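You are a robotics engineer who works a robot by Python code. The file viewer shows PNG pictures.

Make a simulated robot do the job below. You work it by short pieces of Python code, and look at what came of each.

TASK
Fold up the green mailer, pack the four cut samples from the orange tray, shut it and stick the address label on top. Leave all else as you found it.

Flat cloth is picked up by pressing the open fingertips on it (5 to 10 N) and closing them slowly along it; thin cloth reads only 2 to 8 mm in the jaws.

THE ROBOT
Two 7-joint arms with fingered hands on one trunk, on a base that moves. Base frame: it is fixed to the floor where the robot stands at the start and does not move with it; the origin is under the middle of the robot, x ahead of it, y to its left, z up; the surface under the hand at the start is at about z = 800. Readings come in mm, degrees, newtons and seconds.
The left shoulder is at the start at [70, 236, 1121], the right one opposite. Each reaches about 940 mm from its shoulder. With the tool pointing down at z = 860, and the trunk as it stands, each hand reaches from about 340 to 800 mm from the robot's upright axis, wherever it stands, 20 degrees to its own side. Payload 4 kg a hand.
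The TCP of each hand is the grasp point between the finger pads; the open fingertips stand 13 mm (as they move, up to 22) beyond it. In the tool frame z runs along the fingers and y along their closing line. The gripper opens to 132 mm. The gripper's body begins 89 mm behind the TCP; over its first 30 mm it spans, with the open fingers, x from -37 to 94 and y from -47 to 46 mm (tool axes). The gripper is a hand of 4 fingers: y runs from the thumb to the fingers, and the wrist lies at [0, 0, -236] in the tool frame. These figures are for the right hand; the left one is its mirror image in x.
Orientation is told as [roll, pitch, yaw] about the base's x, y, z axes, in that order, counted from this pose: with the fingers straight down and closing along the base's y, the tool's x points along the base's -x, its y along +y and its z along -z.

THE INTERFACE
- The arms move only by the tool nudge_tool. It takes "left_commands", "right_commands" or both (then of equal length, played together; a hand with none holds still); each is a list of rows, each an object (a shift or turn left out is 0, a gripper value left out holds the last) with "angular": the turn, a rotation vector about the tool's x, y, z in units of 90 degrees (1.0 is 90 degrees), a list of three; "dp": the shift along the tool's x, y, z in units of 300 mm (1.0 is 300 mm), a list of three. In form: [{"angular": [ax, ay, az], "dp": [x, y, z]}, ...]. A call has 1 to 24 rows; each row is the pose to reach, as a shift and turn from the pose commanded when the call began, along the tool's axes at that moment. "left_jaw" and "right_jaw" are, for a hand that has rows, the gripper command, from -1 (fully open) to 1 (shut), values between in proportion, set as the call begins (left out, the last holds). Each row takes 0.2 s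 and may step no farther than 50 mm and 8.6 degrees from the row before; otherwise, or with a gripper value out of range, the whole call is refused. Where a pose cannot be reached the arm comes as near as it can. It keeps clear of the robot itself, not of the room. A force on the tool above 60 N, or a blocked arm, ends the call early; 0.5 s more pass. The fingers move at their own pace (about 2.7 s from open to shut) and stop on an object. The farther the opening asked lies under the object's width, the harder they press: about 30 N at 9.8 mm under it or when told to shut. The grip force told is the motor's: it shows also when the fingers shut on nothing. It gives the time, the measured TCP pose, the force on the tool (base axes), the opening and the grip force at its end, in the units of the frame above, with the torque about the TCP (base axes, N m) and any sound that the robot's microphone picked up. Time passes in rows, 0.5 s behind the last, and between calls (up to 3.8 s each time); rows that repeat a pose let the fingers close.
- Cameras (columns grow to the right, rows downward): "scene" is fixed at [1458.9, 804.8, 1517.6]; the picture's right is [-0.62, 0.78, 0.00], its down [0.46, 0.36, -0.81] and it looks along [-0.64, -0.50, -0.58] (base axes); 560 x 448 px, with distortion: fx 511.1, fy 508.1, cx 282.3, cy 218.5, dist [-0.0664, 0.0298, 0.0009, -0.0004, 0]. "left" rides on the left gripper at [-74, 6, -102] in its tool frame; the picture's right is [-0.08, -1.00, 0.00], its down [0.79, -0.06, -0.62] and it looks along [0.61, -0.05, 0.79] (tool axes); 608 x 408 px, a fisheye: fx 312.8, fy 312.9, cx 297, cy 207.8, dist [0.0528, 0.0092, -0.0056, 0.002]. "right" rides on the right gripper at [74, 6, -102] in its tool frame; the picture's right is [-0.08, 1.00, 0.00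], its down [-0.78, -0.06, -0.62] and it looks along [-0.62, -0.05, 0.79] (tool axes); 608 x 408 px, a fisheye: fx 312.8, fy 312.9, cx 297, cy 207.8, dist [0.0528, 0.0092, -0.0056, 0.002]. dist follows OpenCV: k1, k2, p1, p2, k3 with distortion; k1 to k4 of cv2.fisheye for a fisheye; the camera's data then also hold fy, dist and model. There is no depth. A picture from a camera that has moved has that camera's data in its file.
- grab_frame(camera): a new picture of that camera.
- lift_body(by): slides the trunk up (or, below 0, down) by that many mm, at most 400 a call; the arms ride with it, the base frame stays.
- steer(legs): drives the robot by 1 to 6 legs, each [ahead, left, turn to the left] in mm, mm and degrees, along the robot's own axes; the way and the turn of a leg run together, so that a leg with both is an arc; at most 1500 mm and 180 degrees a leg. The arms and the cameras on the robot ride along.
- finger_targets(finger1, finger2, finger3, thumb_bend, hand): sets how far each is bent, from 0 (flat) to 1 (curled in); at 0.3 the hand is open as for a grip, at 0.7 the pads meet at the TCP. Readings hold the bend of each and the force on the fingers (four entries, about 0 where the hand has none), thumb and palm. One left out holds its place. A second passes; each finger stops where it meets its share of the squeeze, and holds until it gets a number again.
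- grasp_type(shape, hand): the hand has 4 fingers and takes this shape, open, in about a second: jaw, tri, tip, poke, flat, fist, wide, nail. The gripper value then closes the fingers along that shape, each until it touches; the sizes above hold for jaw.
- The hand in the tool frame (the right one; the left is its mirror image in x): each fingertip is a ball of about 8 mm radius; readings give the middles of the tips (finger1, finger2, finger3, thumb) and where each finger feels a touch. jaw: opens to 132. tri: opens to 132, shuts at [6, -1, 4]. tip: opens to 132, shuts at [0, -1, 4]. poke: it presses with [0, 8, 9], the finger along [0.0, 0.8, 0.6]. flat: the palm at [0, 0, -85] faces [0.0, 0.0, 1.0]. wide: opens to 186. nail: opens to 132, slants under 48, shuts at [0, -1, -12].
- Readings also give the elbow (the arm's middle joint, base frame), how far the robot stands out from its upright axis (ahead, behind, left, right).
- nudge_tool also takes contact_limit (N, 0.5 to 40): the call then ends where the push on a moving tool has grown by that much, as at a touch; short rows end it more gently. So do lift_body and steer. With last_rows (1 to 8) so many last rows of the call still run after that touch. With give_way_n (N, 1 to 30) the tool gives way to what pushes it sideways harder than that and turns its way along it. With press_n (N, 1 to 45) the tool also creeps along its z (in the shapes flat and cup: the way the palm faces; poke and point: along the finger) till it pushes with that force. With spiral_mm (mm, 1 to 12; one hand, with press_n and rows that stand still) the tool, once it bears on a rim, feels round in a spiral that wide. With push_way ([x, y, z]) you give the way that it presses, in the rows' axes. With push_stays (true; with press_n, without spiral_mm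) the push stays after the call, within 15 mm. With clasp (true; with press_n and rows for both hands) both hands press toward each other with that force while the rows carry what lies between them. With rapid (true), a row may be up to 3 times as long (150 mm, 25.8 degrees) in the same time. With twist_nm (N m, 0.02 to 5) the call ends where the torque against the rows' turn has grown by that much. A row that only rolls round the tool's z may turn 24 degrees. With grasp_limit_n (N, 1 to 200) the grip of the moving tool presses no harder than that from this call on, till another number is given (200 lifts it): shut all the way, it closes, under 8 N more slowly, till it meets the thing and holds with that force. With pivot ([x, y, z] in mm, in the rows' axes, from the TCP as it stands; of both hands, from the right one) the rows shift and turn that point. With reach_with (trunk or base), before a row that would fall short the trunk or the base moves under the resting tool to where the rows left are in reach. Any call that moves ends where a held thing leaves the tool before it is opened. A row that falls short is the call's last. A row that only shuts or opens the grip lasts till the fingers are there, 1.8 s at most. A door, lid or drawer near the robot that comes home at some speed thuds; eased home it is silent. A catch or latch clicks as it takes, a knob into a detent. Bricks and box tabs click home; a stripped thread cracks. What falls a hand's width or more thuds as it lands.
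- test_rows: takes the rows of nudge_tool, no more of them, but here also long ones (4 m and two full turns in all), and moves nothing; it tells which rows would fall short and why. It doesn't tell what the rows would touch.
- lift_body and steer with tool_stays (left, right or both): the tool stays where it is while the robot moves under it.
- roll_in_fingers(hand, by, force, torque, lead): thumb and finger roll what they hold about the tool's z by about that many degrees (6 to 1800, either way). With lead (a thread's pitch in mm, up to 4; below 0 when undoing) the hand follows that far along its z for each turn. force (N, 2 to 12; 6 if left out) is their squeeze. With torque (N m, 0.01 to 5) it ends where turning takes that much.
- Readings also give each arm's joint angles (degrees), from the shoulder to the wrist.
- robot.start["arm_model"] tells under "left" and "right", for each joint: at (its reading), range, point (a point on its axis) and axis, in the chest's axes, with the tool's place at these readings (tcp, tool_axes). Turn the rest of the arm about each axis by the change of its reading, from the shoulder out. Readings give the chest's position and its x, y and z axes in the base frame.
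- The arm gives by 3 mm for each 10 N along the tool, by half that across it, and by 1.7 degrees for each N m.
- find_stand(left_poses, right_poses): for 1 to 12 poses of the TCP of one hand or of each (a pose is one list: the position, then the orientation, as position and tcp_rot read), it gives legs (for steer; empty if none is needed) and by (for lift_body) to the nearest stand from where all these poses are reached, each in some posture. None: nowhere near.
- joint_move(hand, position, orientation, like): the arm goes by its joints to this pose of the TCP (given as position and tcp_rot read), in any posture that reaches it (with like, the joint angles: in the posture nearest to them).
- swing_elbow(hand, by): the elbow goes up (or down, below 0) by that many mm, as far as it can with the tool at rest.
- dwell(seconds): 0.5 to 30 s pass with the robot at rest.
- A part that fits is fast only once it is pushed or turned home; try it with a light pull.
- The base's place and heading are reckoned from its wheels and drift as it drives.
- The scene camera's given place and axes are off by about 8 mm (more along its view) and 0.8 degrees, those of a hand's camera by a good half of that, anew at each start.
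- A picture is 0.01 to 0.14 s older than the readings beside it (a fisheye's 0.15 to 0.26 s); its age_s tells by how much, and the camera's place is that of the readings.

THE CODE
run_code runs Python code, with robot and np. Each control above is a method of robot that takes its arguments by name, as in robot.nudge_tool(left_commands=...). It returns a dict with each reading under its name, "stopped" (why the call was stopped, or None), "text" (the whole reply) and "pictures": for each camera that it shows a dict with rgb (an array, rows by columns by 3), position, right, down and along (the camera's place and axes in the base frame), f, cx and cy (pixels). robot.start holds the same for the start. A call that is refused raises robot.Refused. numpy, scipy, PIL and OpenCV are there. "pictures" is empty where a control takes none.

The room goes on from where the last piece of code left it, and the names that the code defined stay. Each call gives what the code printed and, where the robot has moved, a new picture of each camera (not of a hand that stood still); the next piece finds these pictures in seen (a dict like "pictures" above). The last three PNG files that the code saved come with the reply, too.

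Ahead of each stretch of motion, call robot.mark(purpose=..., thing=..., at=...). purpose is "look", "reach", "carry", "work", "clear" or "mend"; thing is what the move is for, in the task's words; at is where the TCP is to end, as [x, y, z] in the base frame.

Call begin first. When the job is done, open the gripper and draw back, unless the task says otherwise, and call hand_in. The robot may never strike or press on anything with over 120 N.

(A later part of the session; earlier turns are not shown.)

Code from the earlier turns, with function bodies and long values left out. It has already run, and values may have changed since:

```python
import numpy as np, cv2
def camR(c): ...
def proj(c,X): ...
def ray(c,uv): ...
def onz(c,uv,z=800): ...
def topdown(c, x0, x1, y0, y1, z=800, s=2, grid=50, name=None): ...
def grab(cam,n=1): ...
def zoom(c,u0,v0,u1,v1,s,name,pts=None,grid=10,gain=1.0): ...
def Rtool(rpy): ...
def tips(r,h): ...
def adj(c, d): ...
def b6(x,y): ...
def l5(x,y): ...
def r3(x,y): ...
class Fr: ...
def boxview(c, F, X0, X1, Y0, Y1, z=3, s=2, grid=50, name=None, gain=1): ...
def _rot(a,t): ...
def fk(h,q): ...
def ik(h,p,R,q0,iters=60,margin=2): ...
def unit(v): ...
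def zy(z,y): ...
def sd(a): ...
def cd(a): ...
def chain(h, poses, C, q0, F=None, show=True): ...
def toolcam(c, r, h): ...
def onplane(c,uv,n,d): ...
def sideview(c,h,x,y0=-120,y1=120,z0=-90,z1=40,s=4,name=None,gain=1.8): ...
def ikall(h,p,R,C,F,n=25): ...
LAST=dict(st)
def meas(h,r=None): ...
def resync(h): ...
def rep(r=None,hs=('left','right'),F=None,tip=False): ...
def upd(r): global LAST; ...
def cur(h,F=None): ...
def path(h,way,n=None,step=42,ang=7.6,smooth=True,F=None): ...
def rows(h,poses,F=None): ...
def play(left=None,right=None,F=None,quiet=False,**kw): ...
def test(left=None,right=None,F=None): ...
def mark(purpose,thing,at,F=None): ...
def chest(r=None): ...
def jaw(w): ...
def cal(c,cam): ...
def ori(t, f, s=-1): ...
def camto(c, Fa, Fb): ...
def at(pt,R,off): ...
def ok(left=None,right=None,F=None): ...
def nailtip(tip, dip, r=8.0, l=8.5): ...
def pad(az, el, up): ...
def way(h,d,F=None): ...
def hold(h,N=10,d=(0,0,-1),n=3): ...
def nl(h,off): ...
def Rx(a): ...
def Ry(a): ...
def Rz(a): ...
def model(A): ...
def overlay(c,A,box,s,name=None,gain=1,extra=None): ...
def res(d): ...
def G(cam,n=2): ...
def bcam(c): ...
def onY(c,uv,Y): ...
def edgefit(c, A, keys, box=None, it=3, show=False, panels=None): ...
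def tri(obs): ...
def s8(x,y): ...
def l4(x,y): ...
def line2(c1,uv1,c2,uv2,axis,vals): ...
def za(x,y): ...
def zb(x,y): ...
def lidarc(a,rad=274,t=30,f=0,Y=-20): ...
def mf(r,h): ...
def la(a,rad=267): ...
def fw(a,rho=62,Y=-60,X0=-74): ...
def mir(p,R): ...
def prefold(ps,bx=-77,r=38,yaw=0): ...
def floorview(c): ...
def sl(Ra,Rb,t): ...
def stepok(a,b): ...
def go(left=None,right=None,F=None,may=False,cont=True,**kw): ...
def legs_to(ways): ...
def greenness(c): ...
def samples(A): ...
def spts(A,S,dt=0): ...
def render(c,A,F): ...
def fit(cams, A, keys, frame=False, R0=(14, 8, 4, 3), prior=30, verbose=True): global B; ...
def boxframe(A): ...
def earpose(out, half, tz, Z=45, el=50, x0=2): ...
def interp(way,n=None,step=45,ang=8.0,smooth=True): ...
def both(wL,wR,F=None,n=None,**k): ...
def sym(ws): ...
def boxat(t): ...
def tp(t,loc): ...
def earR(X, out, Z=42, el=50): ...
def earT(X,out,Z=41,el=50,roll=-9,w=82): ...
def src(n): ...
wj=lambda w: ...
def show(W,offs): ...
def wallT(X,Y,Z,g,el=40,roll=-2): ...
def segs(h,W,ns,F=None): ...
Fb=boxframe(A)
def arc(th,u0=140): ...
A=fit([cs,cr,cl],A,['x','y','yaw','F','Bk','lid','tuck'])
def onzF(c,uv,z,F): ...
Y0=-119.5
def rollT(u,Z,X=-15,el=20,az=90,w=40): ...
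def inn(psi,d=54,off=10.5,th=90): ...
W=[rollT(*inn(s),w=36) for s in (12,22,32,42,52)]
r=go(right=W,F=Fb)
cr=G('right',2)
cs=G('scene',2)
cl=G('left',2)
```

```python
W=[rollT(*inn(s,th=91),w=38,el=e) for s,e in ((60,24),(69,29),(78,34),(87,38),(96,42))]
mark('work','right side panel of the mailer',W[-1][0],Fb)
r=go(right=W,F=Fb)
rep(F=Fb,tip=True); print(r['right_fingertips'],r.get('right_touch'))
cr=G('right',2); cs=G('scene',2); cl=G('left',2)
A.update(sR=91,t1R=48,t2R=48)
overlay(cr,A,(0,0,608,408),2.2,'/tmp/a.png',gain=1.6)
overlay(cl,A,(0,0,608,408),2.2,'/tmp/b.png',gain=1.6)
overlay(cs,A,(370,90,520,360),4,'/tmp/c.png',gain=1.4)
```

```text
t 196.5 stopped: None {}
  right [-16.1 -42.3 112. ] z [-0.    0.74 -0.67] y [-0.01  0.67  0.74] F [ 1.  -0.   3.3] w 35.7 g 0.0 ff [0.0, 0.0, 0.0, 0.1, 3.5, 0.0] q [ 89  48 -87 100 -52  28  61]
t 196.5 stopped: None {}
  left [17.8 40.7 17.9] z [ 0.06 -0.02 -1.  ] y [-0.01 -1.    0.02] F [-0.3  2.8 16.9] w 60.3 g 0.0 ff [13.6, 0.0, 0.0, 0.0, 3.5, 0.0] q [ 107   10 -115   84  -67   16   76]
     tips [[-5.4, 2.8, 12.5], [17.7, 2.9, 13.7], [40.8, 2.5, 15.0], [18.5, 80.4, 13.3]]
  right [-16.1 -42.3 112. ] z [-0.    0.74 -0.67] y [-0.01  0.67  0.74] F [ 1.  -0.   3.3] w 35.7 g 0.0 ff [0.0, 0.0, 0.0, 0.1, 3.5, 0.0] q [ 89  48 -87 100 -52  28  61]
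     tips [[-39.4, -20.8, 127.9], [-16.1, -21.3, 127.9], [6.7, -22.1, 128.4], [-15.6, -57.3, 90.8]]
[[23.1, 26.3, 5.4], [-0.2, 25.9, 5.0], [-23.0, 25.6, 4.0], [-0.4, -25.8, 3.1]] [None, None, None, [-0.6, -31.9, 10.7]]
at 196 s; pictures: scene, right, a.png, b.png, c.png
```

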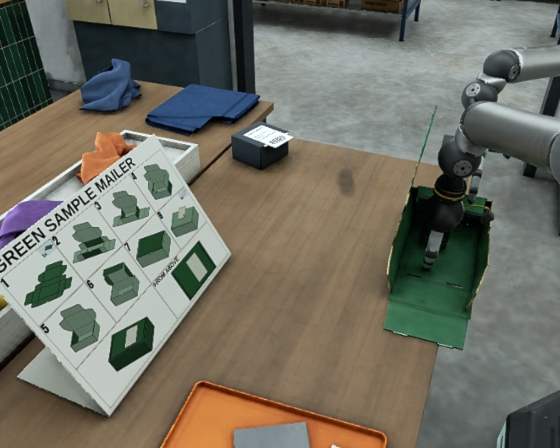

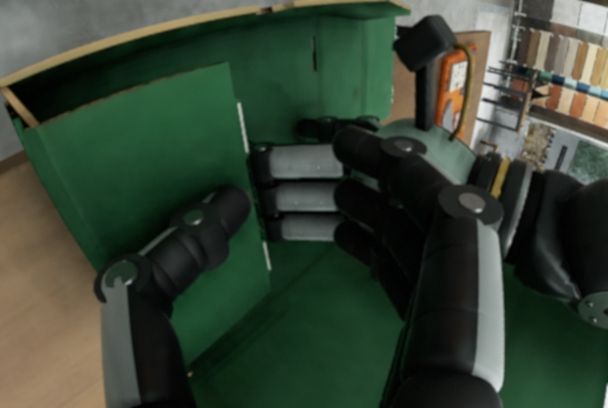

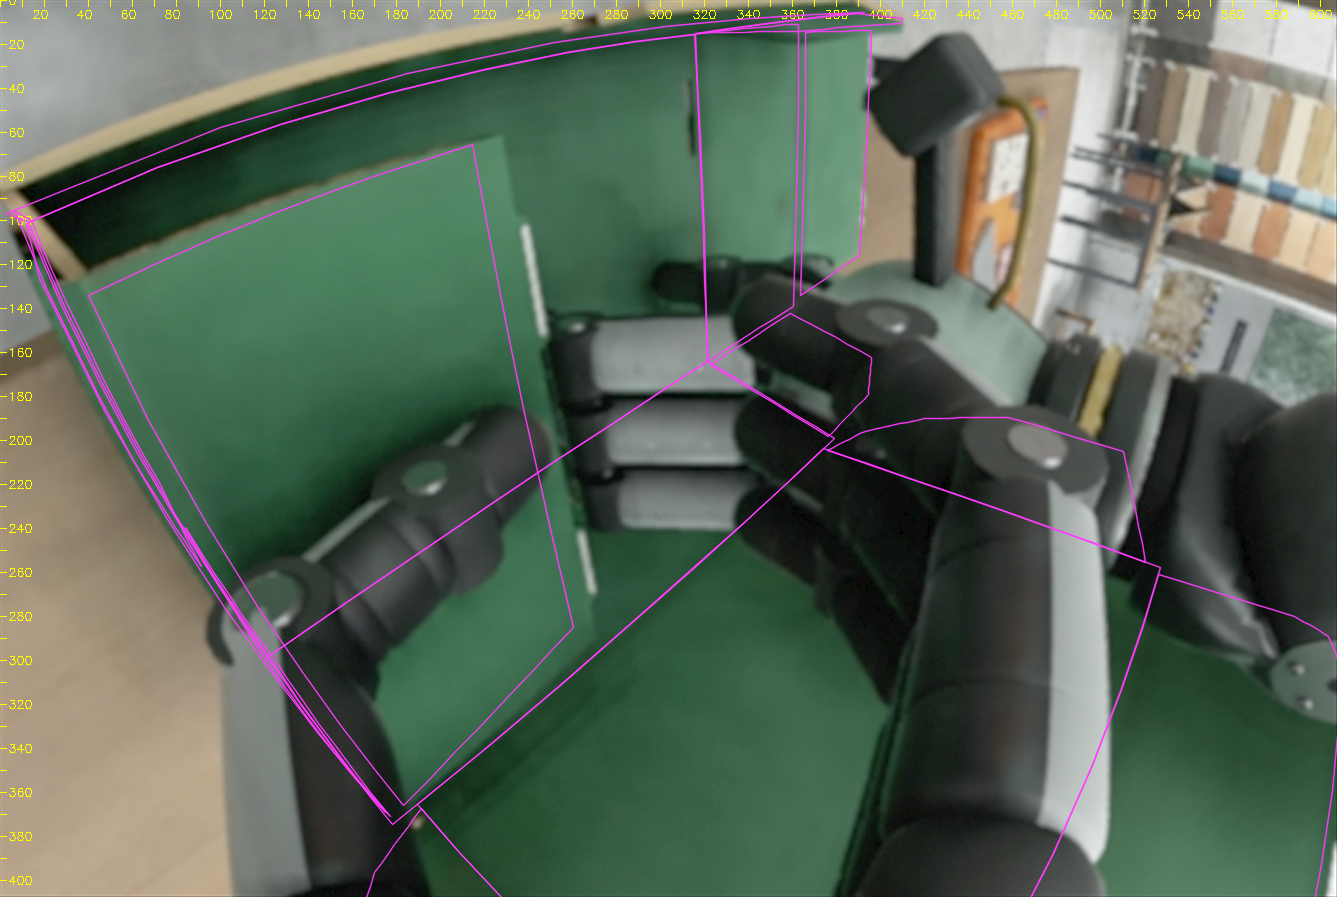

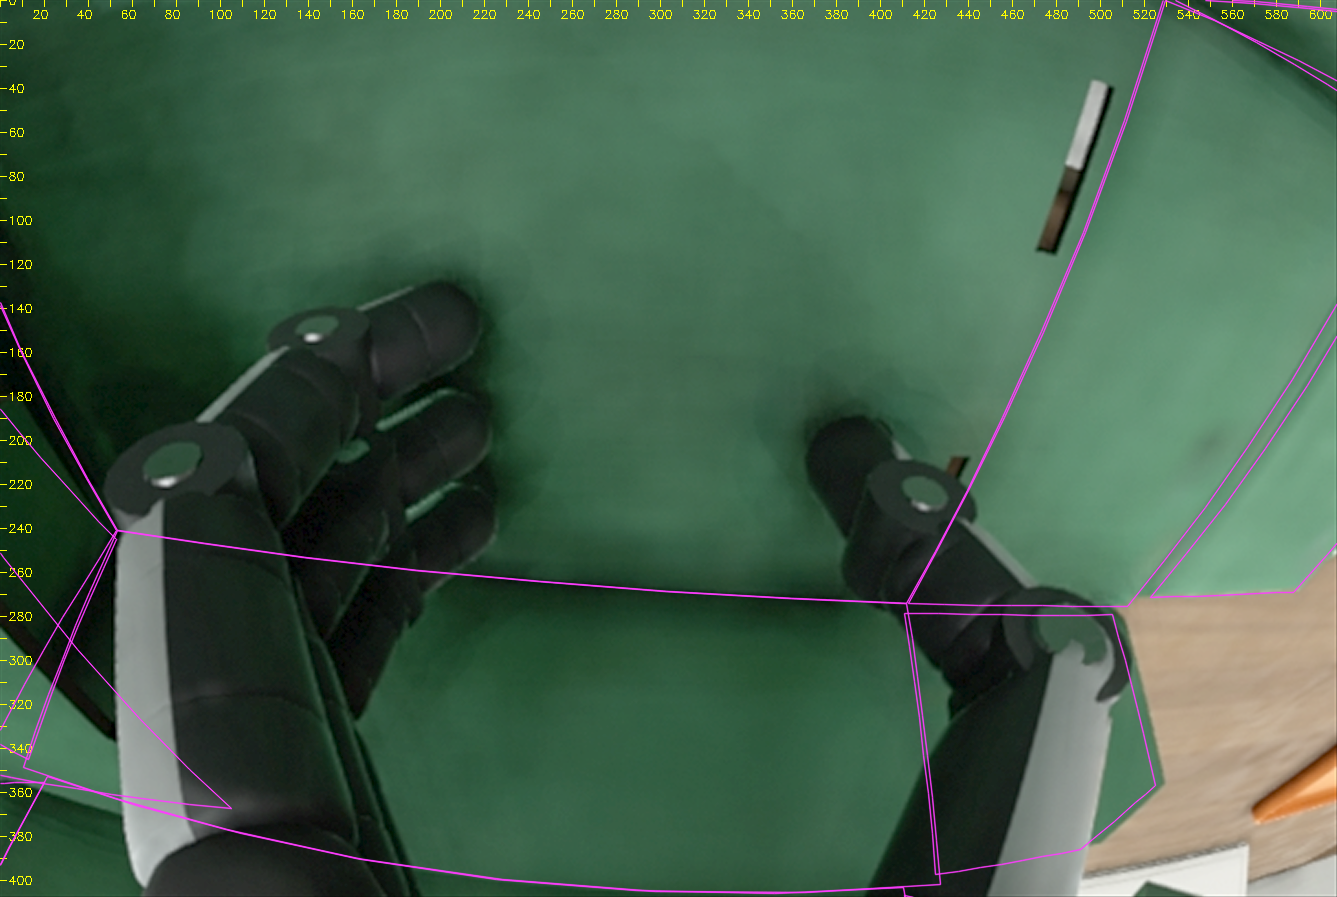

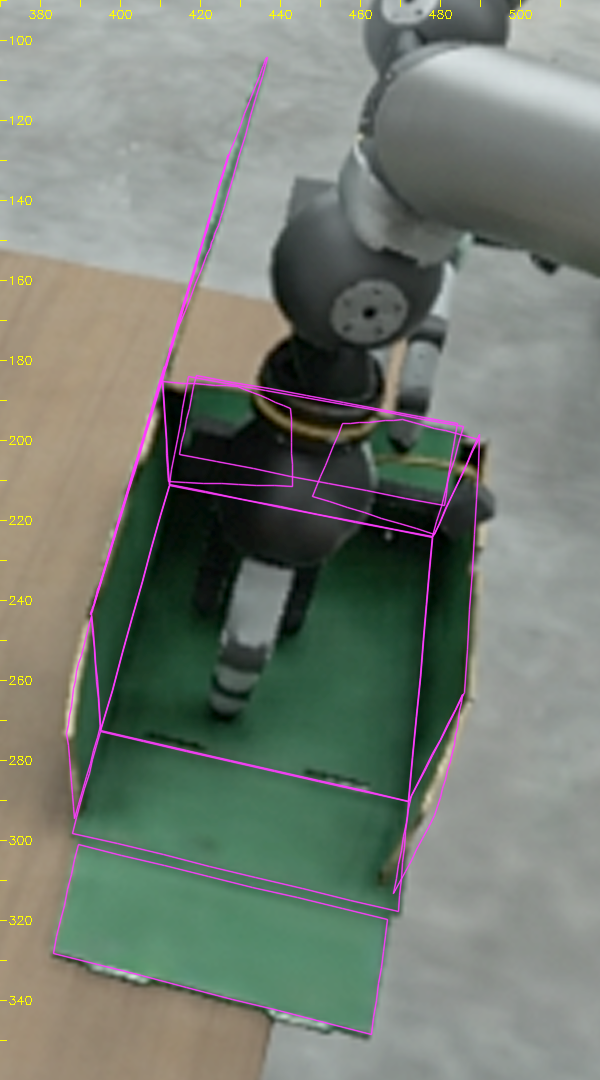

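```python
W=[rollT(*inn(94-36*s,d=56,th=91-37*s),w=38,el=42-26*s) for s in (0.12,0.28,0.46,0.64,0.82,1.0)]
W.append(rollT(58,112,w=38,el=14))
for p,R in W: print((p+R@[0,-26.5,3]).round())
mark('work','right side panel of the mailer',W[-1][0],Fb)
r=go(right=W,F=Fb,right_jaw=wj(40))
rep(F=Fb,tip=True); print(r['right_fingertips'],r.get('right_touch'))
cr=G('right',2); cs=G('scene',2); cl=G('left',2)
A.update(sR=55,t1R=29,t2R=29)
A=fit([cs,cr],A,['sR','t1R','t2R'],R0=(20,12,6,4))
overlay(cr,A,(0,0,608,408),2.2,'/tmp/a.png',gain=1.6)
overlay(cs,A,(370,90,520,360),4,'/tmp/c.png',gain=1.4)
```

```text
[-15. -64.  99.]
[-15. -77. 110.]
[-15. -94. 119.]
[ -15. -113.  126.]
[ -15. -133.  129.]
[ -15. -155.  128.]
[ -15. -178.  112.]
t 198.5 stopped: None {}
  right [ -16.2 -176.7  138.9] z [-0.    0.97 -0.24] y [-0.    0.24  0.97] F [ 0.4 -0.1  0.3] w 40.0 g 0.0 ff [0.0, 0.1, 0.0, 0.0, 0.1, 0.0] q [ 74  64 -80  90 -38  59  49]
t 198.5 stopped: None {}
  left [18.8 41.7 18.4] z [ 0.06 -0.02 -1.  ] y [-0.01 -1.    0.02] F [-3.1  1.7 17.4] w 59.9 g 0.1 ff [14.4, 0.0, 0.1, 0.1, 2.5, 0.0] q [ 107   10 -115   84  -67   16   75]
     tips [[-4.4, 3.7, 13.0], [18.7, 3.9, 14.1], [41.7, 3.5, 15.5], [19.4, 81.3, 13.9]]
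  right [ -16.2 -176.7  138.9] z [-0.    0.97 -0.24] y [-0.    0.24  0.97] F [ 0.4 -0.1  0.3] w 40.0 g 0.0 ff [0.0, 0.1, 0.0, 0.0, 0.1, 0.0] q [ 74  64 -80  90 -38  59  49]
     tips [[-39.3, -164.0, 164.9], [-15.9, -165.3, 164.7], [6.6, -164.9, 164.9], [-16.5, -179.8, 109.0]]
[[23.0, 28.4, 6.2], [-0.4, 27.8, 4.9], [-22.9, 28.0, 5.2], [0.3, -29.8, 4.2]] None
{'sR': 48.1, 't1R': 1.9, 't2R': 46.1} n [220, 78] rms 1.28
at 199 s; pictures: scene, right, a.png, c.png
```

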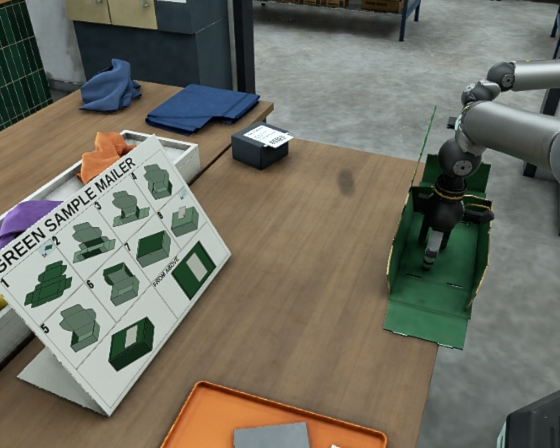

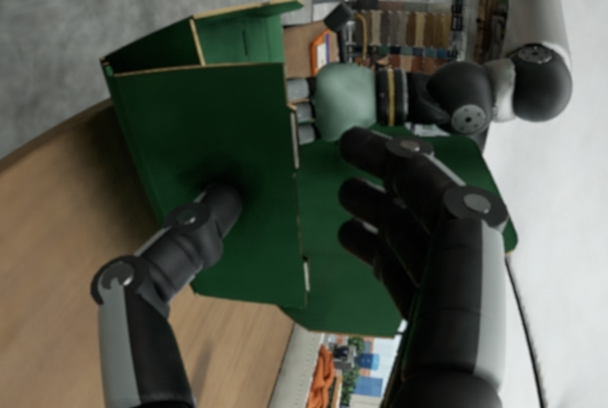

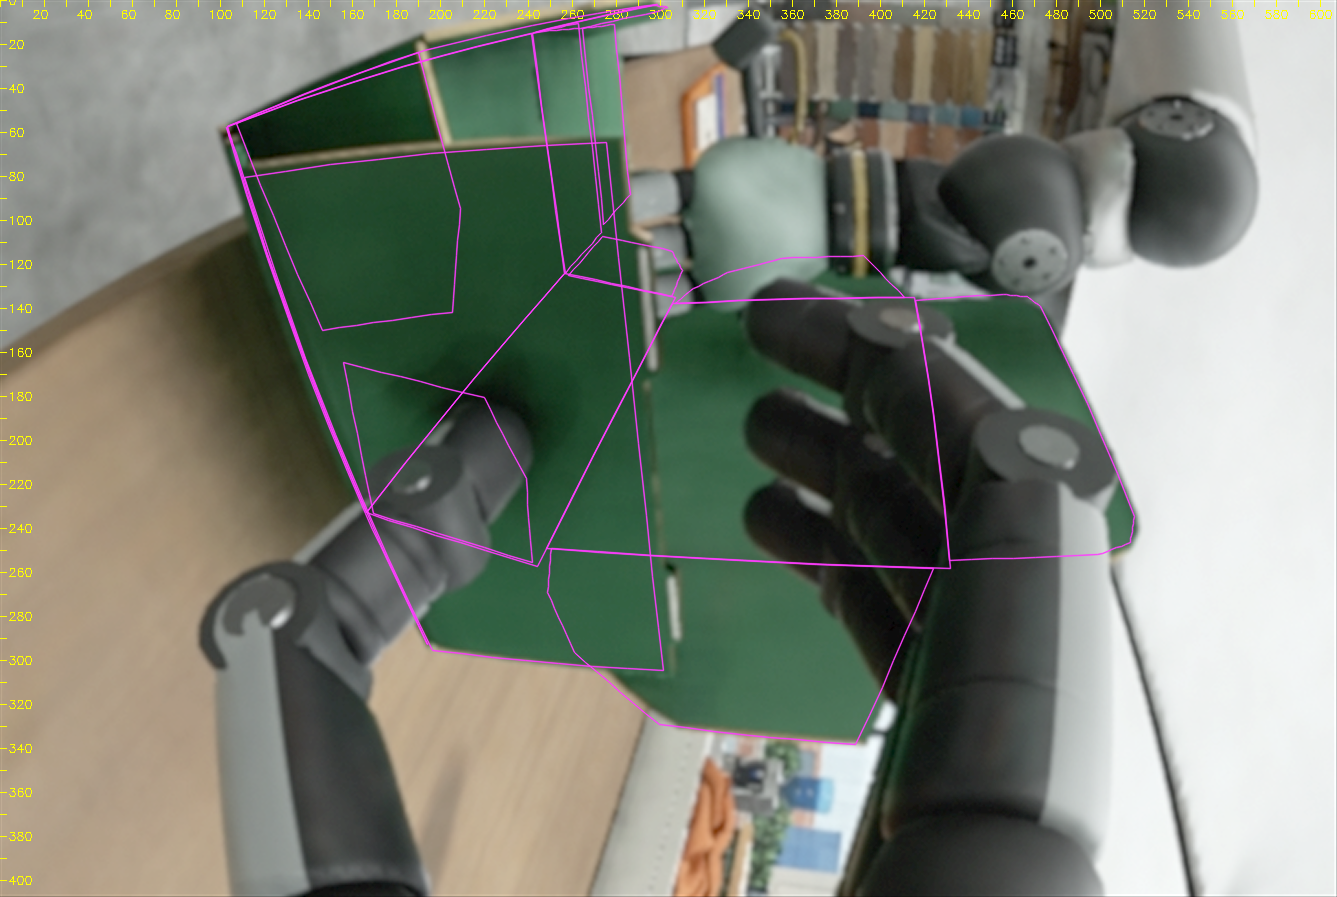

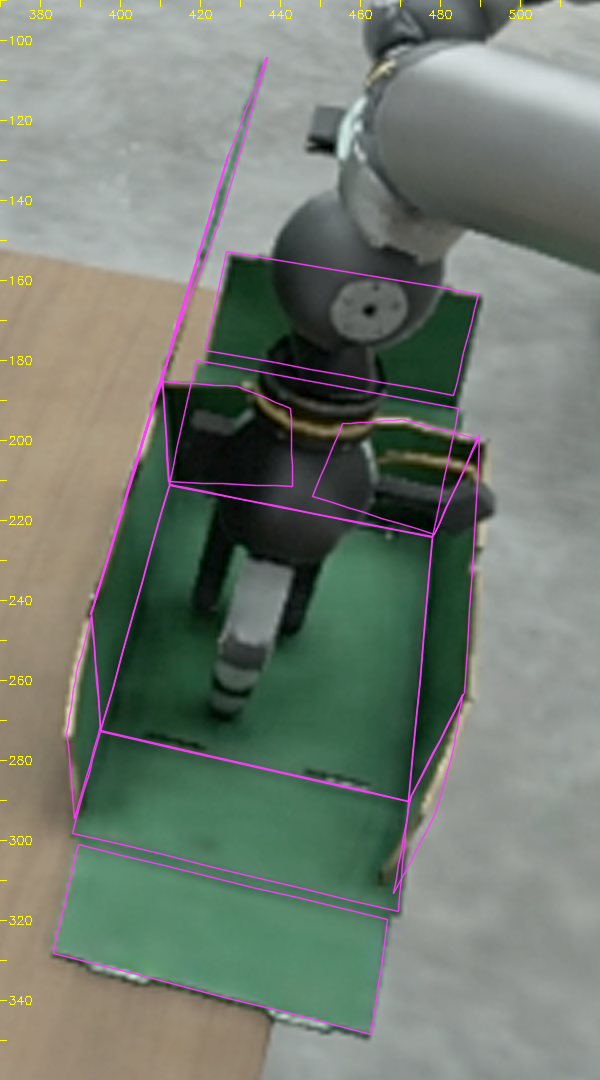

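```python
def rollP(u,Z,el,w=60,X=-15):
    return at([X,Y0-u,Z],pad(90,el,1),[0,w/2+8,5])
def thumb_of(pose,w=60):
    t=pose[0]+pose[1]@np.array([0,-w/2-9.5,4]); return np.array([Y0-t[1],t[2]])
W=[rollP(67,148,14),rollP(71,130,14),rollP(64,121,14)]; st=[(48,48)]*3
for s in (0.15,0.32,0.5,0.67,0.84,1):
    W.append(rollP(*inn(48+24*s,d=56,th=48+43*s),14+36*s)); st.append((48+43*s,48+24*s))
for ps in (82,92,102,112,122):
    u,Z=inn(ps,d=56,th=90.5); el=np.degrees(np.arcsin((13-u)/77.5)); W.append(rollP(u,Z,el)); st.append((90,ps))
for w,(th,ps) in zip(W,st):
    t=thumb_of(w); print(round(th),round(ps),w[0].round(),'el %.0f'%np.degrees(np.arcsin(-w[1][2,2])),'thumb',t.round(),'gap %.1f'%(t[0]*sd(th)-(t[1]-2.5)*cd(th)-10.5))
print(ok(right=W,F=Fb))
```

```text
48 48 [ -15. -201.  112.] el 14 thumb [87. 73.] gap 6.7
48 48 [ -15. -205.   94.] el 14 thumb [91. 55.] gap 21.8
48 48 [ -15. -198.   85.] el 14 thumb [84. 46.] gap 22.6
54 52 [ -15. -178.   95.] el 19 thumb [68. 56.] gap 13.1
62 56 [ -15. -161.  100.] el 26 thumb [55. 63.] gap 9.0
70 60 [ -15. -142.  102.] el 32 thumb [40. 67.] gap 4.8
77 64 [ -15. -125.  101.] el 38 thumb [27. 68.] gap 1.1
84 68 [ -15. -110.   97.] el 44 thumb [15. 66.] gap -2.4
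91 72 [-15. -96.  91.] el 50 thumb [ 4. 63.] gap -5.5
90 82 [-15. -97.  94.] el 69 thumb [13. 76.] gap 2.9
90 92 [-15. -95.  88.] el 76 thumb [13. 75.] gap 2.7
90 102 [-15. -95.  80.] el 79 thumb [13. 69.] gap 2.7
90 112 [-15. -95.  68.] el 76 thumb [13. 55.] gap 2.7
90 122 [-15. -97.  54.] el 70 thumb [13. 36.] gap 2.8
True
at 199 s; pictures: scene
```

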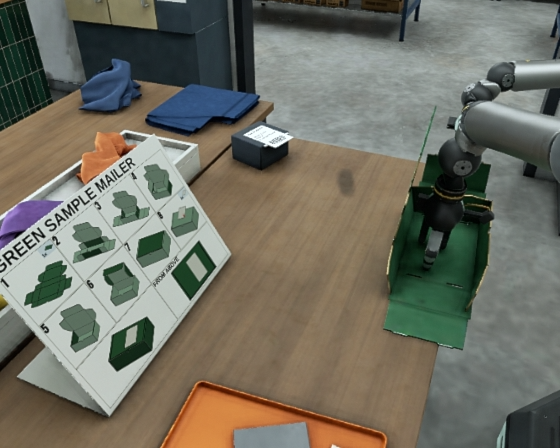

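```python
w=68
W=[rollP(67,150,14,w),rollP(71,132,14,w),rollP(64,121,14,w)]; st=[(48,48)]*3
for s in (0.15,0.32,0.5,0.67,0.84,1):
    W.append(rollP(*inn(48+24*s,d=56,th=48+42.5*s),14+38*s,w)); st.append((48+42.5*s,48+24*s))
for ps,el in ((82,58),(92,62),(102,63.5),(112,64),(122,64)):
    W.append(rollP(*inn(ps,d=56,th=90),el,w)); st.append((90,ps))
for x,(th,ps) in zip(W,st):
    t=thumb_of(x,w); print(round(th),round(ps),x[0].round(),'thumb',t.round(),'gap %.1f'%(t[0]*sd(th)-(t[1]-2.5)*cd(th)-10.5))
mark('work','right side panel of the mailer',W[-1][0],Fb)
r=go(right=W,F=Fb,right_jaw=wj(w))
rep(F=Fb,tip=True); print(r['right_fingertips'],r.get('right_touch'))
cr=G('right',2); cs=G('scene',2); cl=G('left',2)
A.update(sR=90,t1R=55,t2R=66)
overlay(cr,A,(0,0,608,408),2.2,'/tmp/a.png',gain=1.6)
overlay(cl,A,(0,0,608,408),2.2,'/tmp/b.png',gain=1.6)
overlay(cs,A,(370,90,520,360),4,'/tmp/c.png',gain=1.4)
```

```text
48 48 [ -15. -202.  110.] thumb [89. 67.] gap 12.0
48 48 [ -15. -206.   92.] thumb [93. 49.] gap 27.1
48 48 [ -15. -199.   81.] thumb [86. 38.] gap 29.2
54 52 [ -15. -179.   91.] thumb [71. 49.] gap 20.0
62 56 [ -15. -163.   97.] thumb [59. 56.] gap 16.1
69 60 [ -15. -146.   99.] thumb [46. 61.] gap 12.3
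76 64 [ -15. -129.   99.] thumb [34. 63.] gap 8.9
84 68 [ -15. -114.   96.] thumb [23. 63.] gap 5.7
90 72 [ -15. -101.   91.] thumb [13. 61.] gap 2.9
90 82 [-15. -99.  85.] thumb [14. 59.] gap 4.0
90 92 [-15. -98.  78.] thumb [15. 54.] gap 4.1
90 102 [-15. -97.  69.] thumb [15. 46.] gap 4.1
90 112 [-15. -98.  59.] thumb [16. 36.] gap 5.1
90 122 [ -15. -100.   49.] thumb [18. 26.] gap 7.6
t 201.8 stopped: None {}
  right [-15.  -99.1  51.3] z [ 0.    0.45 -0.89] y [0.   0.89 0.45] F [-1.1 -1.4 10.3] w 68.7 g 0.0 ff [3.2, 3.2, 3.0, 0.0, 0.1, 0.0] q [ 95  42 -95  98 -65  18  58]
t 201.8 stopped: None {}
  left [17.8 41.4 18.8] z [ 0.07 -0.02 -1.  ] y [-0.   -1.    0.02] F [ 1.1  2.9 15.7] w 60.9 g 0.1 ff [15.7, 0.1, 0.0, 0.0, 0.1, 0.0] q [ 107   10 -116   84  -67   15   76]
     tips [[-5.3, 3.3, 13.4], [17.8, 3.6, 14.7], [40.9, 3.2, 16.1], [18.4, 82.3, 14.7]]
  right [-15.  -99.1  51.3] z [ 0.    0.45 -0.89] y [0.   0.89 0.45] F [-1.1 -1.4 10.3] w 68.7 g 0.0 ff [3.2, 3.2, 3.0, 0.0, 0.1, 0.0] q [ 95  42 -95  98 -65  18  58]
     tips [[-38.3, -57.7, 66.9], [-14.7, -57.6, 66.4], [7.8, -58.6, 66.0], [-14.2, -136.5, 29.4]]
[[23.5, 43.9, 4.6], [-0.1, 43.9, 5.2], [-22.6, 42.9, 5.2], [-0.9, -43.2, 2.8]] [[22.8, 39.0, 9.3], [0.0, 37.9, 9.3], [-22.9, 39.0, 8.8], None]
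at 202 s; pictures: scene, right, a.png, b.png, c.png
```

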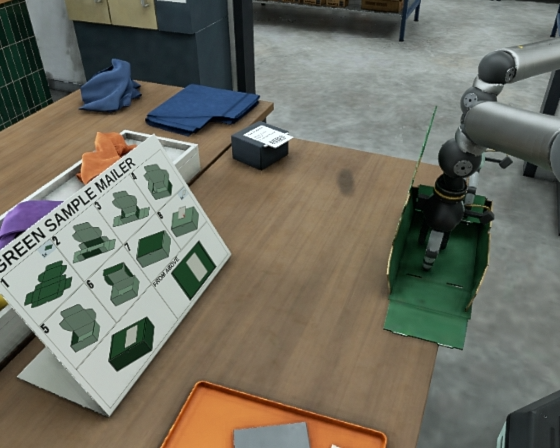

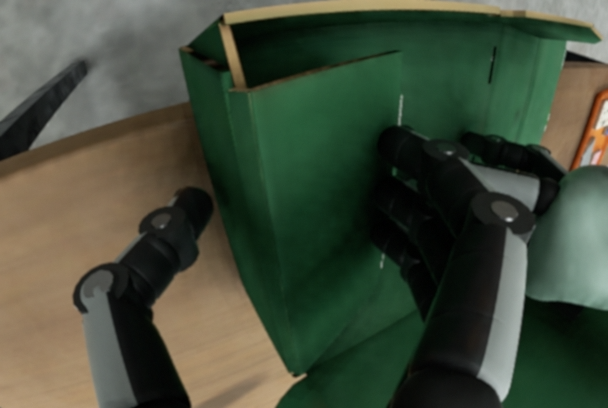

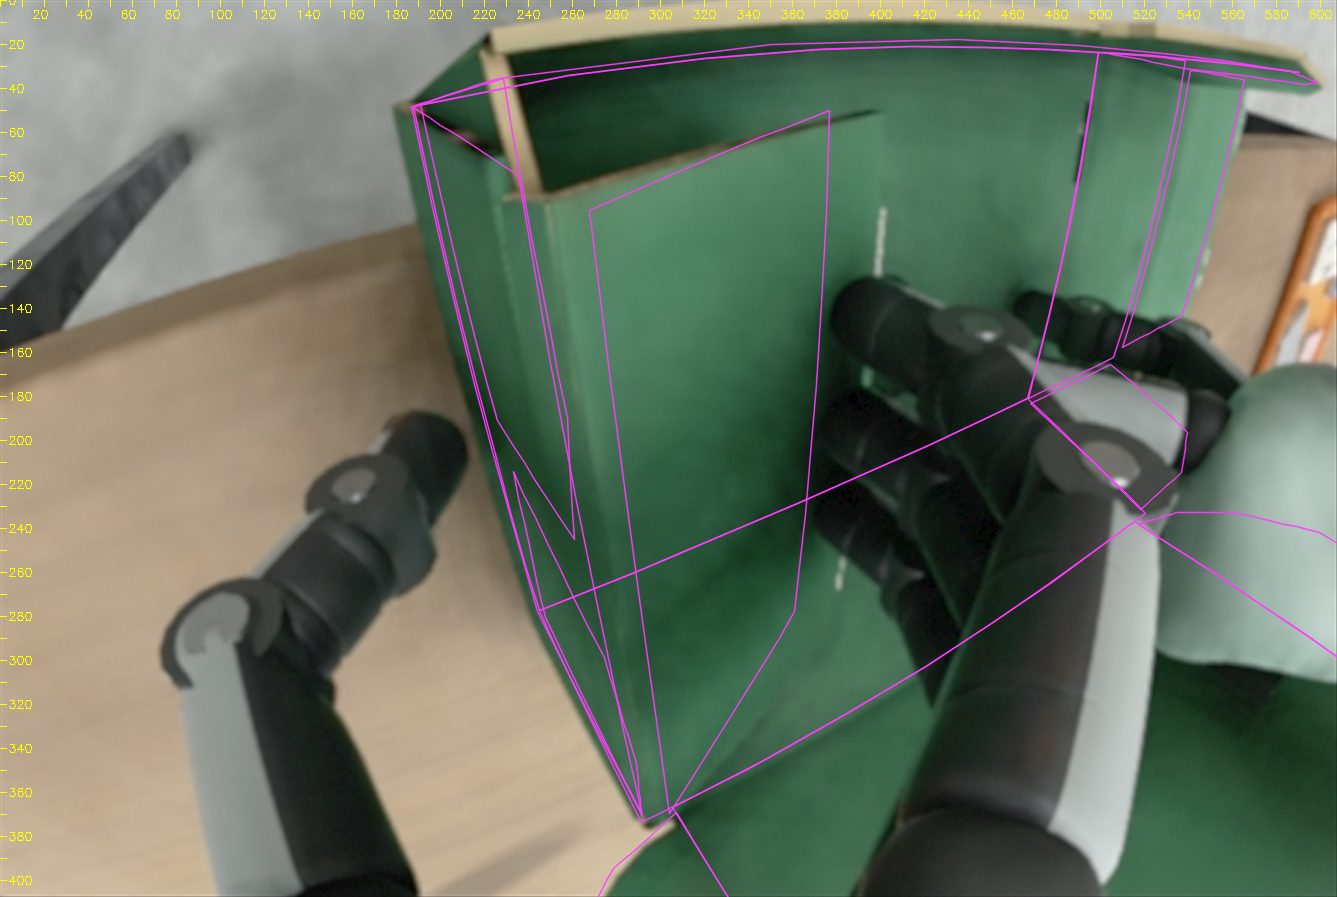

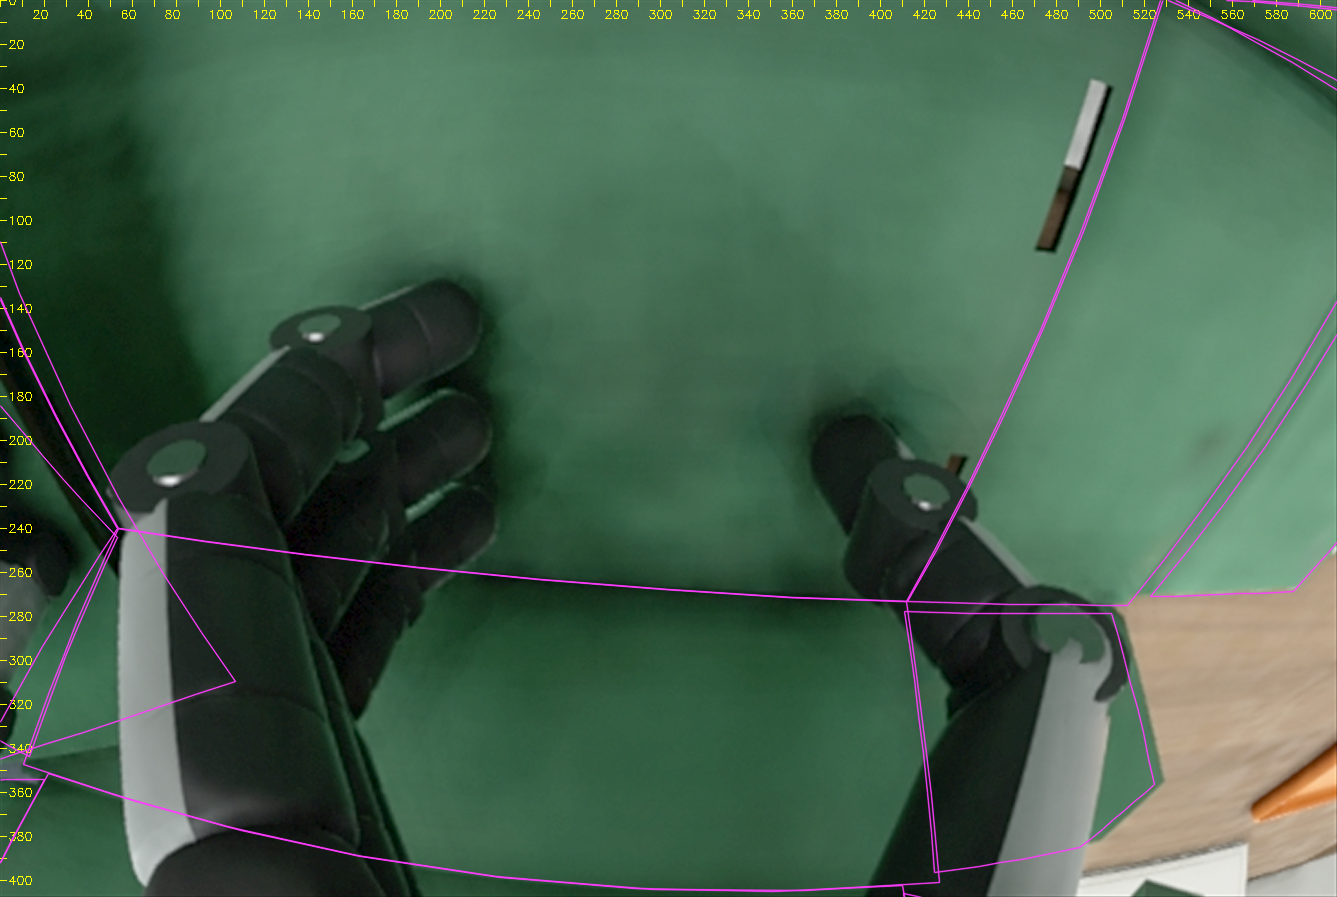

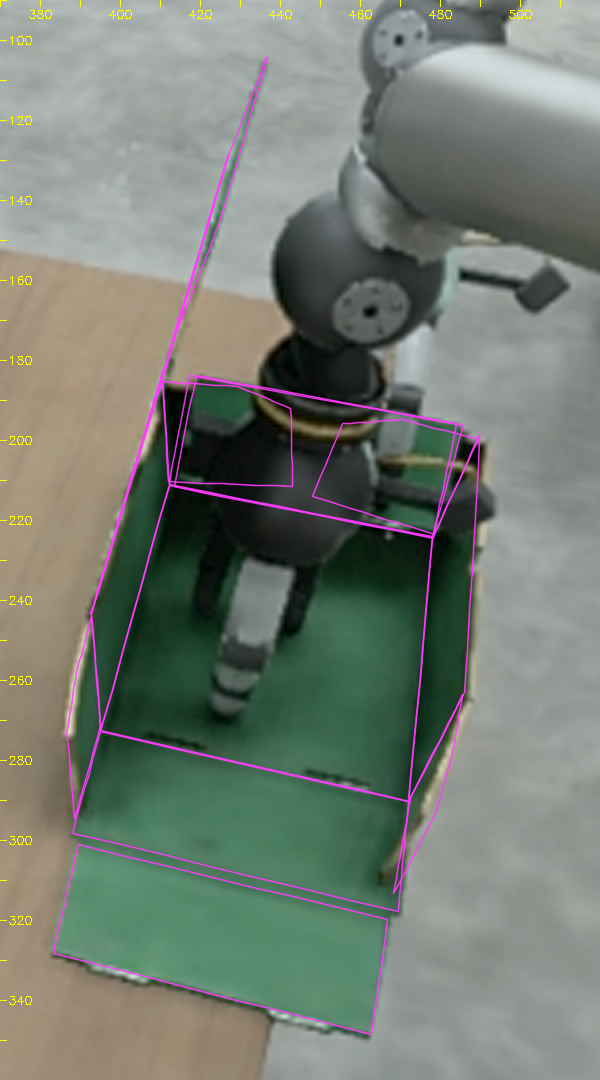

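```python
cr=G('right',4)
zoom(cr,170,0,330,130,8,'/tmp/a.png',gain=1.8)
zoom(cr,230,290,360,408,8,'/tmp/b.png',gain=1.8)
def onX(c,uv,X,F):
    o=F.l(np.array(c['position'],float)); d=(ray(c,np.array(uv,float))@F.R)[0]; return o+d*(X-o[0])/d[0]
print(Fb.l(np.array(cr['position'])))
for uv,X in (((228,89),-77),((248,91),-75),((400,51),-71),((180,49),-77)):
    print(uv,onX(cr,uv,X,Fb).round(1))
print(LAST['text'])
```

```text
[ -94.8 -136.6  147.6]
(228, 89) [ -77.  -122.3   83.6]
(248, 91) [ -75.  -117.6   81.8]
(400, 51) [-71.  -44.6  51.5]
(180, 49) [ -77.  -121.5   -4.7]
time: 201.8
left_position: [630.0, 502.9, 818.8]
left_tcp_rot: [1.3, 3.8, 109.0]
left_wrist_force: [3.1, -0.1, 15.7]
left_still pressing with: 16
left_moment: [0.23, 0.65, -0.07]
left_gripper_width: 60.9
left_gripper_force: 0.1
left_shape: wide
left_bend: [0.52, 0.52, 0.52, 0.51]
left_finger forces: [15.7, 0.1, 0.0, 0.0, 0.1, 0.0]
left_fingertips: [[-23.3, 38.0, 4.7], [-0.2, 37.7, 5.0], [22.9, 38.0, 5.1], [0.2, -41.0, 3.2]]
left_touch: [[-28.5, 40.0, 14.1], -, -, -]
left_joint angles: [106.8, 10.1, -115.5, 83.8, -67.0, 15.4, 75.5]
left_elbow: [800.6, 744.1, 1211.1]
right_position: [486.5, 487.8, 851.3]
right_tcp_rot: [26.7, -0.1, -71.1]
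right_wrist_force: [-1.7, 0.6, 10.3]
right_moment: [0.14, -0.4, 0.0]
right_gripper_width: 68.7
right_gripper_force: 0.0
right_shape: wide
right_bend: [0.48, 0.49, 0.49, 0.5]
right_finger forces: [3.2, 3.2, 3.0, 0.0, 0.1, 0.0]
right_fingertips: [[23.5, 43.9, 4.6], [-0.1, 43.9, 5.2], [-22.6, 42.9, 5.2], [-0.9, -43.2, 2.8]]
right_touch: [[22.8, 39.0, 9.3], [0.0, 37.9, 9.3], [-22.9, 39.0, 8.8], -]
right_joint angles: [95.0, 42.5, -95.4, 97.9, -64.9, 18.3, 58.2]
right_elbow: [103.6, 581.3, 1144.8]
right joints allow a turn about the tool's z of: [120.0, -250.0]
trunk travel left (down, up): [-601.0, 339.0]
robot x, y, heading: [420.6, 1048.1, -72.4]
stands out: [619.0, 288.0, 345.0, 521.0]
chest position: [421.3, 1045.9, 1124.5]
chest axes: [[0.3025, -0.9531, -0.0016], [0.9531, 0.3025, 0.0005], [0.0, -0.0017, 1.0]]
at 202 s; pictures: a.png, b.png
```

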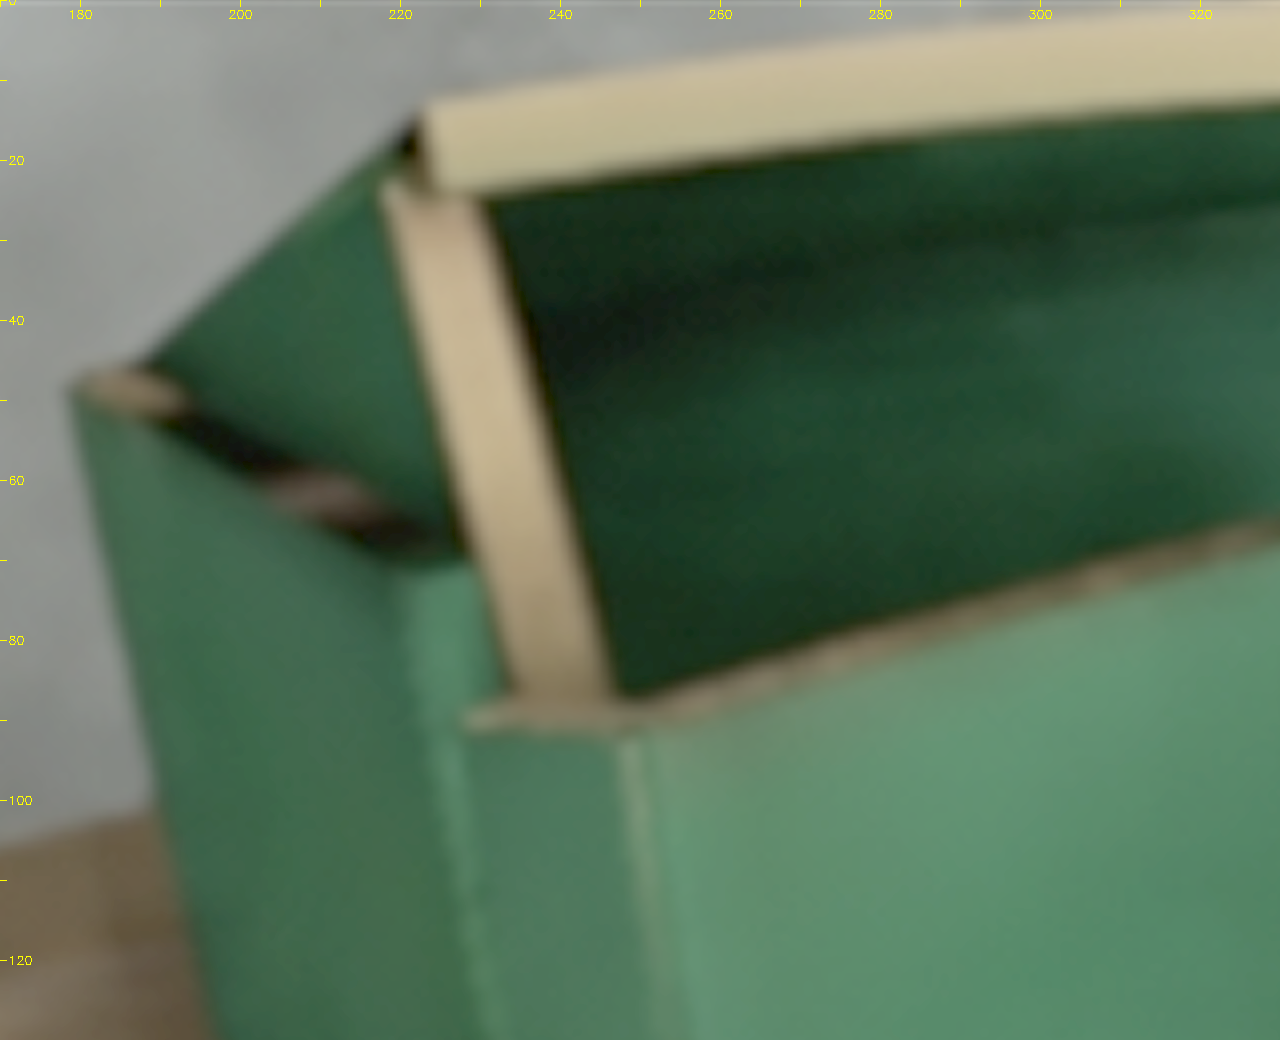

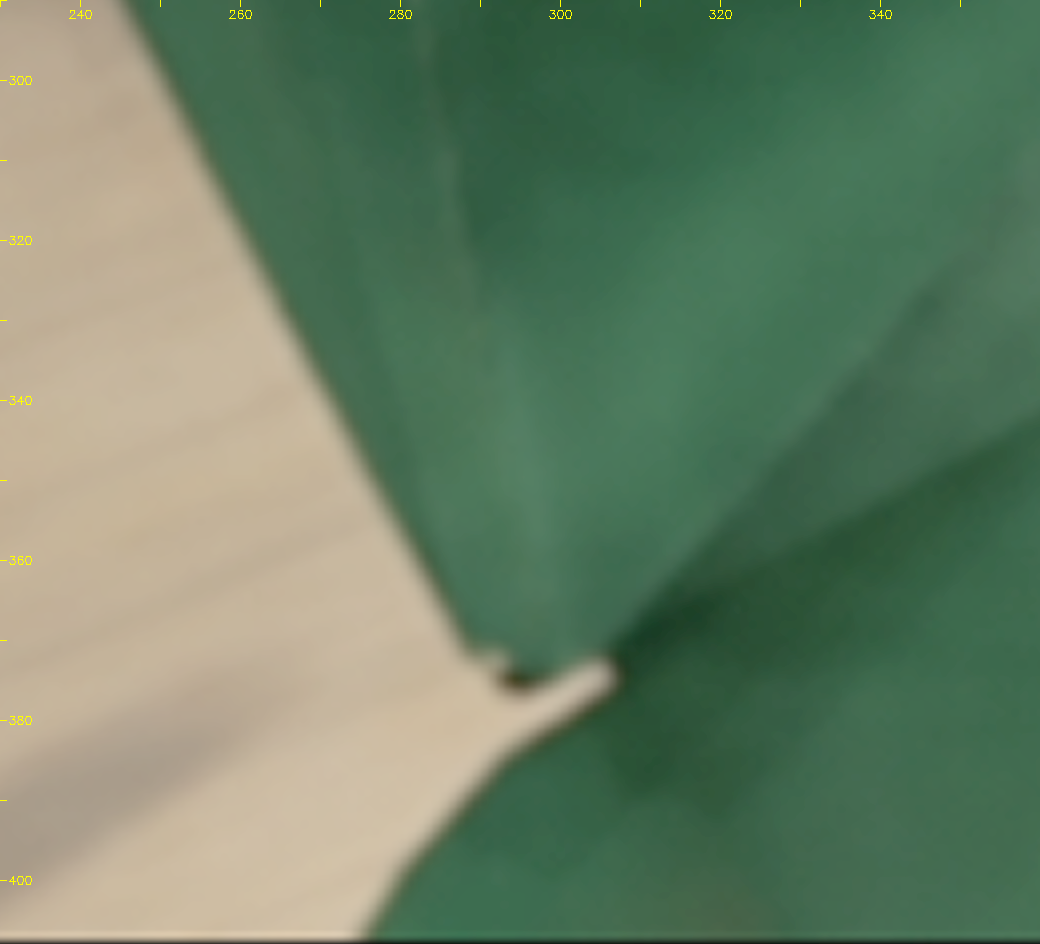

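```python
cl=G('left',4); cs=G('scene',4)
zoom(cl,0,0,160,408,3,'/tmp/a.png',gain=2.6)
zoom(cs,400,170,500,240,11,'/tmp/b.png',gain=2.0)
A2=fit([cs,cl],A,['x','y','yaw','F','Bk','lid','tuck'])
print(mf(robot.dwell(seconds=0.5),'right')) if False else None
```

```text
{'x': -87.9, 'y': -17.2, 'yaw': 4.4, 'F': 82.2, 'Bk': 78.9, 'lid': 16.8, 'tuck': 4.0} n [244, 20] rms 0.78
at 202 s; pictures: a.png, b.png
```

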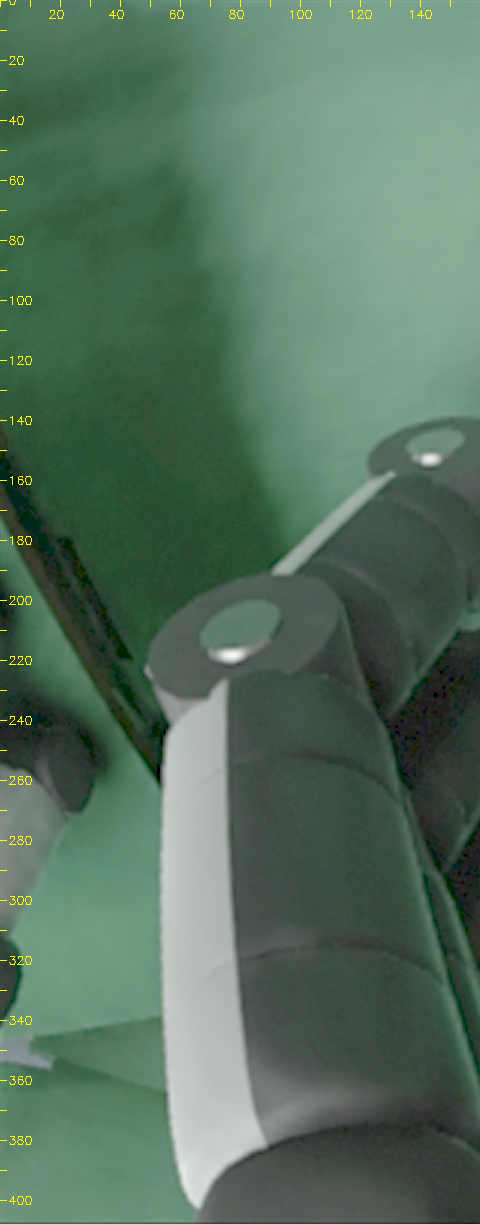

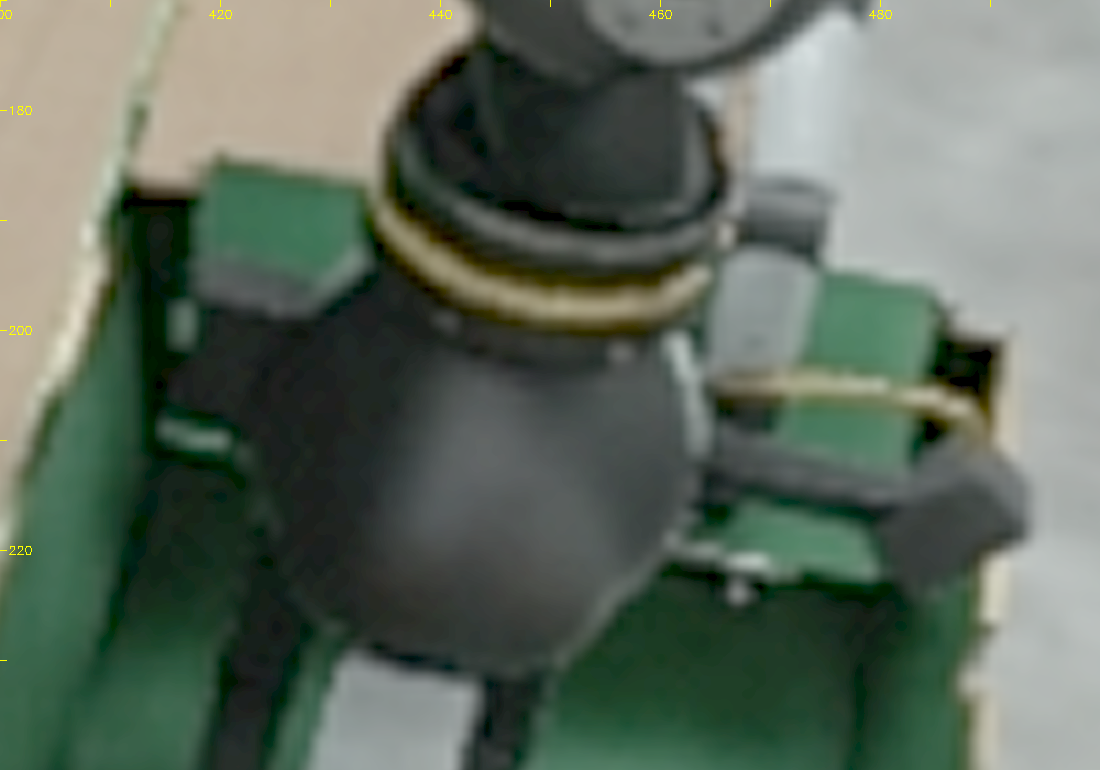

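```python
W=[rollP(*inn(ps,d=56,th=th),el,68) for ps,th,el in ((124,88,65),(128,87,66),(133,86.5,68))]
for x in W: print((x[0]+x[1]@[0,42,5]).round(1),thumb_of(x,68).round(1))
mark('work','right side panel of the mailer',W[-1][0],Fb)
r=go(right=W,F=Fb,right_jaw=wj(54),grasp_limit_n=20)
rep(F=Fb,tip=True); print(r['right_fingertips'],r.get('right_touch'))
cr=G('right',3); cs=G('scene',2); cl=G('left',2)
A.update(sR=87,t1R=80,t2R=52)
overlay(cr,A,(0,0,608,408),2.2,'/tmp/a.png',gain=1.6)
zoom(cr,170,0,330,130,6,'/tmp/b.png',gain=1.8)
zoom(cl,0,0,160,408,3,'/tmp/c.png',gain=2.6)
```

```text
[-15.  -63.1  62.7] [21.5 27.5]
[-15.  -65.5  59.8] [24.6 25.9]
[-15.  -68.1  55.5] [28.3 24.4]
t 202.8 stopped: None {}
  right [ -15.  -102.8   50.9] z [ 0.01  0.4  -0.92] y [-0.    0.92  0.4 ] F [-1.8  5.2 13.6] w 64.3 g 4.6 ff [5.5, 5.1, 4.4, 0.1, 0.0, 0.0] q [ 96  41 -96  98 -67  17  58]
t 202.8 stopped: None {}
  left [17.9 41.9 18.7] z [ 0.07 -0.02 -1.  ] y [-0.   -1.    0.02] F [-0.5  1.2 14.5] w 60.1 g 0.1 ff [13.1, 0.0, 0.0, 0.0, 2.1, 0.1] q [ 107   10 -116   84  -67   16   76]
     tips [[-4.9, 2.9, 13.4], [17.9, 4.1, 14.6], [40.9, 3.7, 16.0], [18.2, 80.7, 13.4]]
  right [ -15.  -102.8   50.9] z [ 0.01  0.4  -0.92] y [-0.    0.92  0.4 ] F [-1.8  5.2 13.6] w 64.3 g 4.6 ff [5.5, 5.1, 4.4, 0.1, 0.0, 0.0] q [ 96  41 -96  98 -67  17  58]
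     tips [[-38.0, -57.5, 64.6], [-16.4, -59.3, 66.1], [7.8, -58.2, 64.5], [-14.8, -135.0, 34.6]]
[[22.8, 47.1, 5.2], [1.2, 46.0, 3.2], [-23.0, 46.3, 5.3], [0.0, -36.0, 2.2]] [[22.4, 42.6, 8.4], [0.0, 41.7, 8.8], [-23.1, 42.1, 8.6], None]
at 204 s; pictures: scene, right, a.png, b.png, c.png
```

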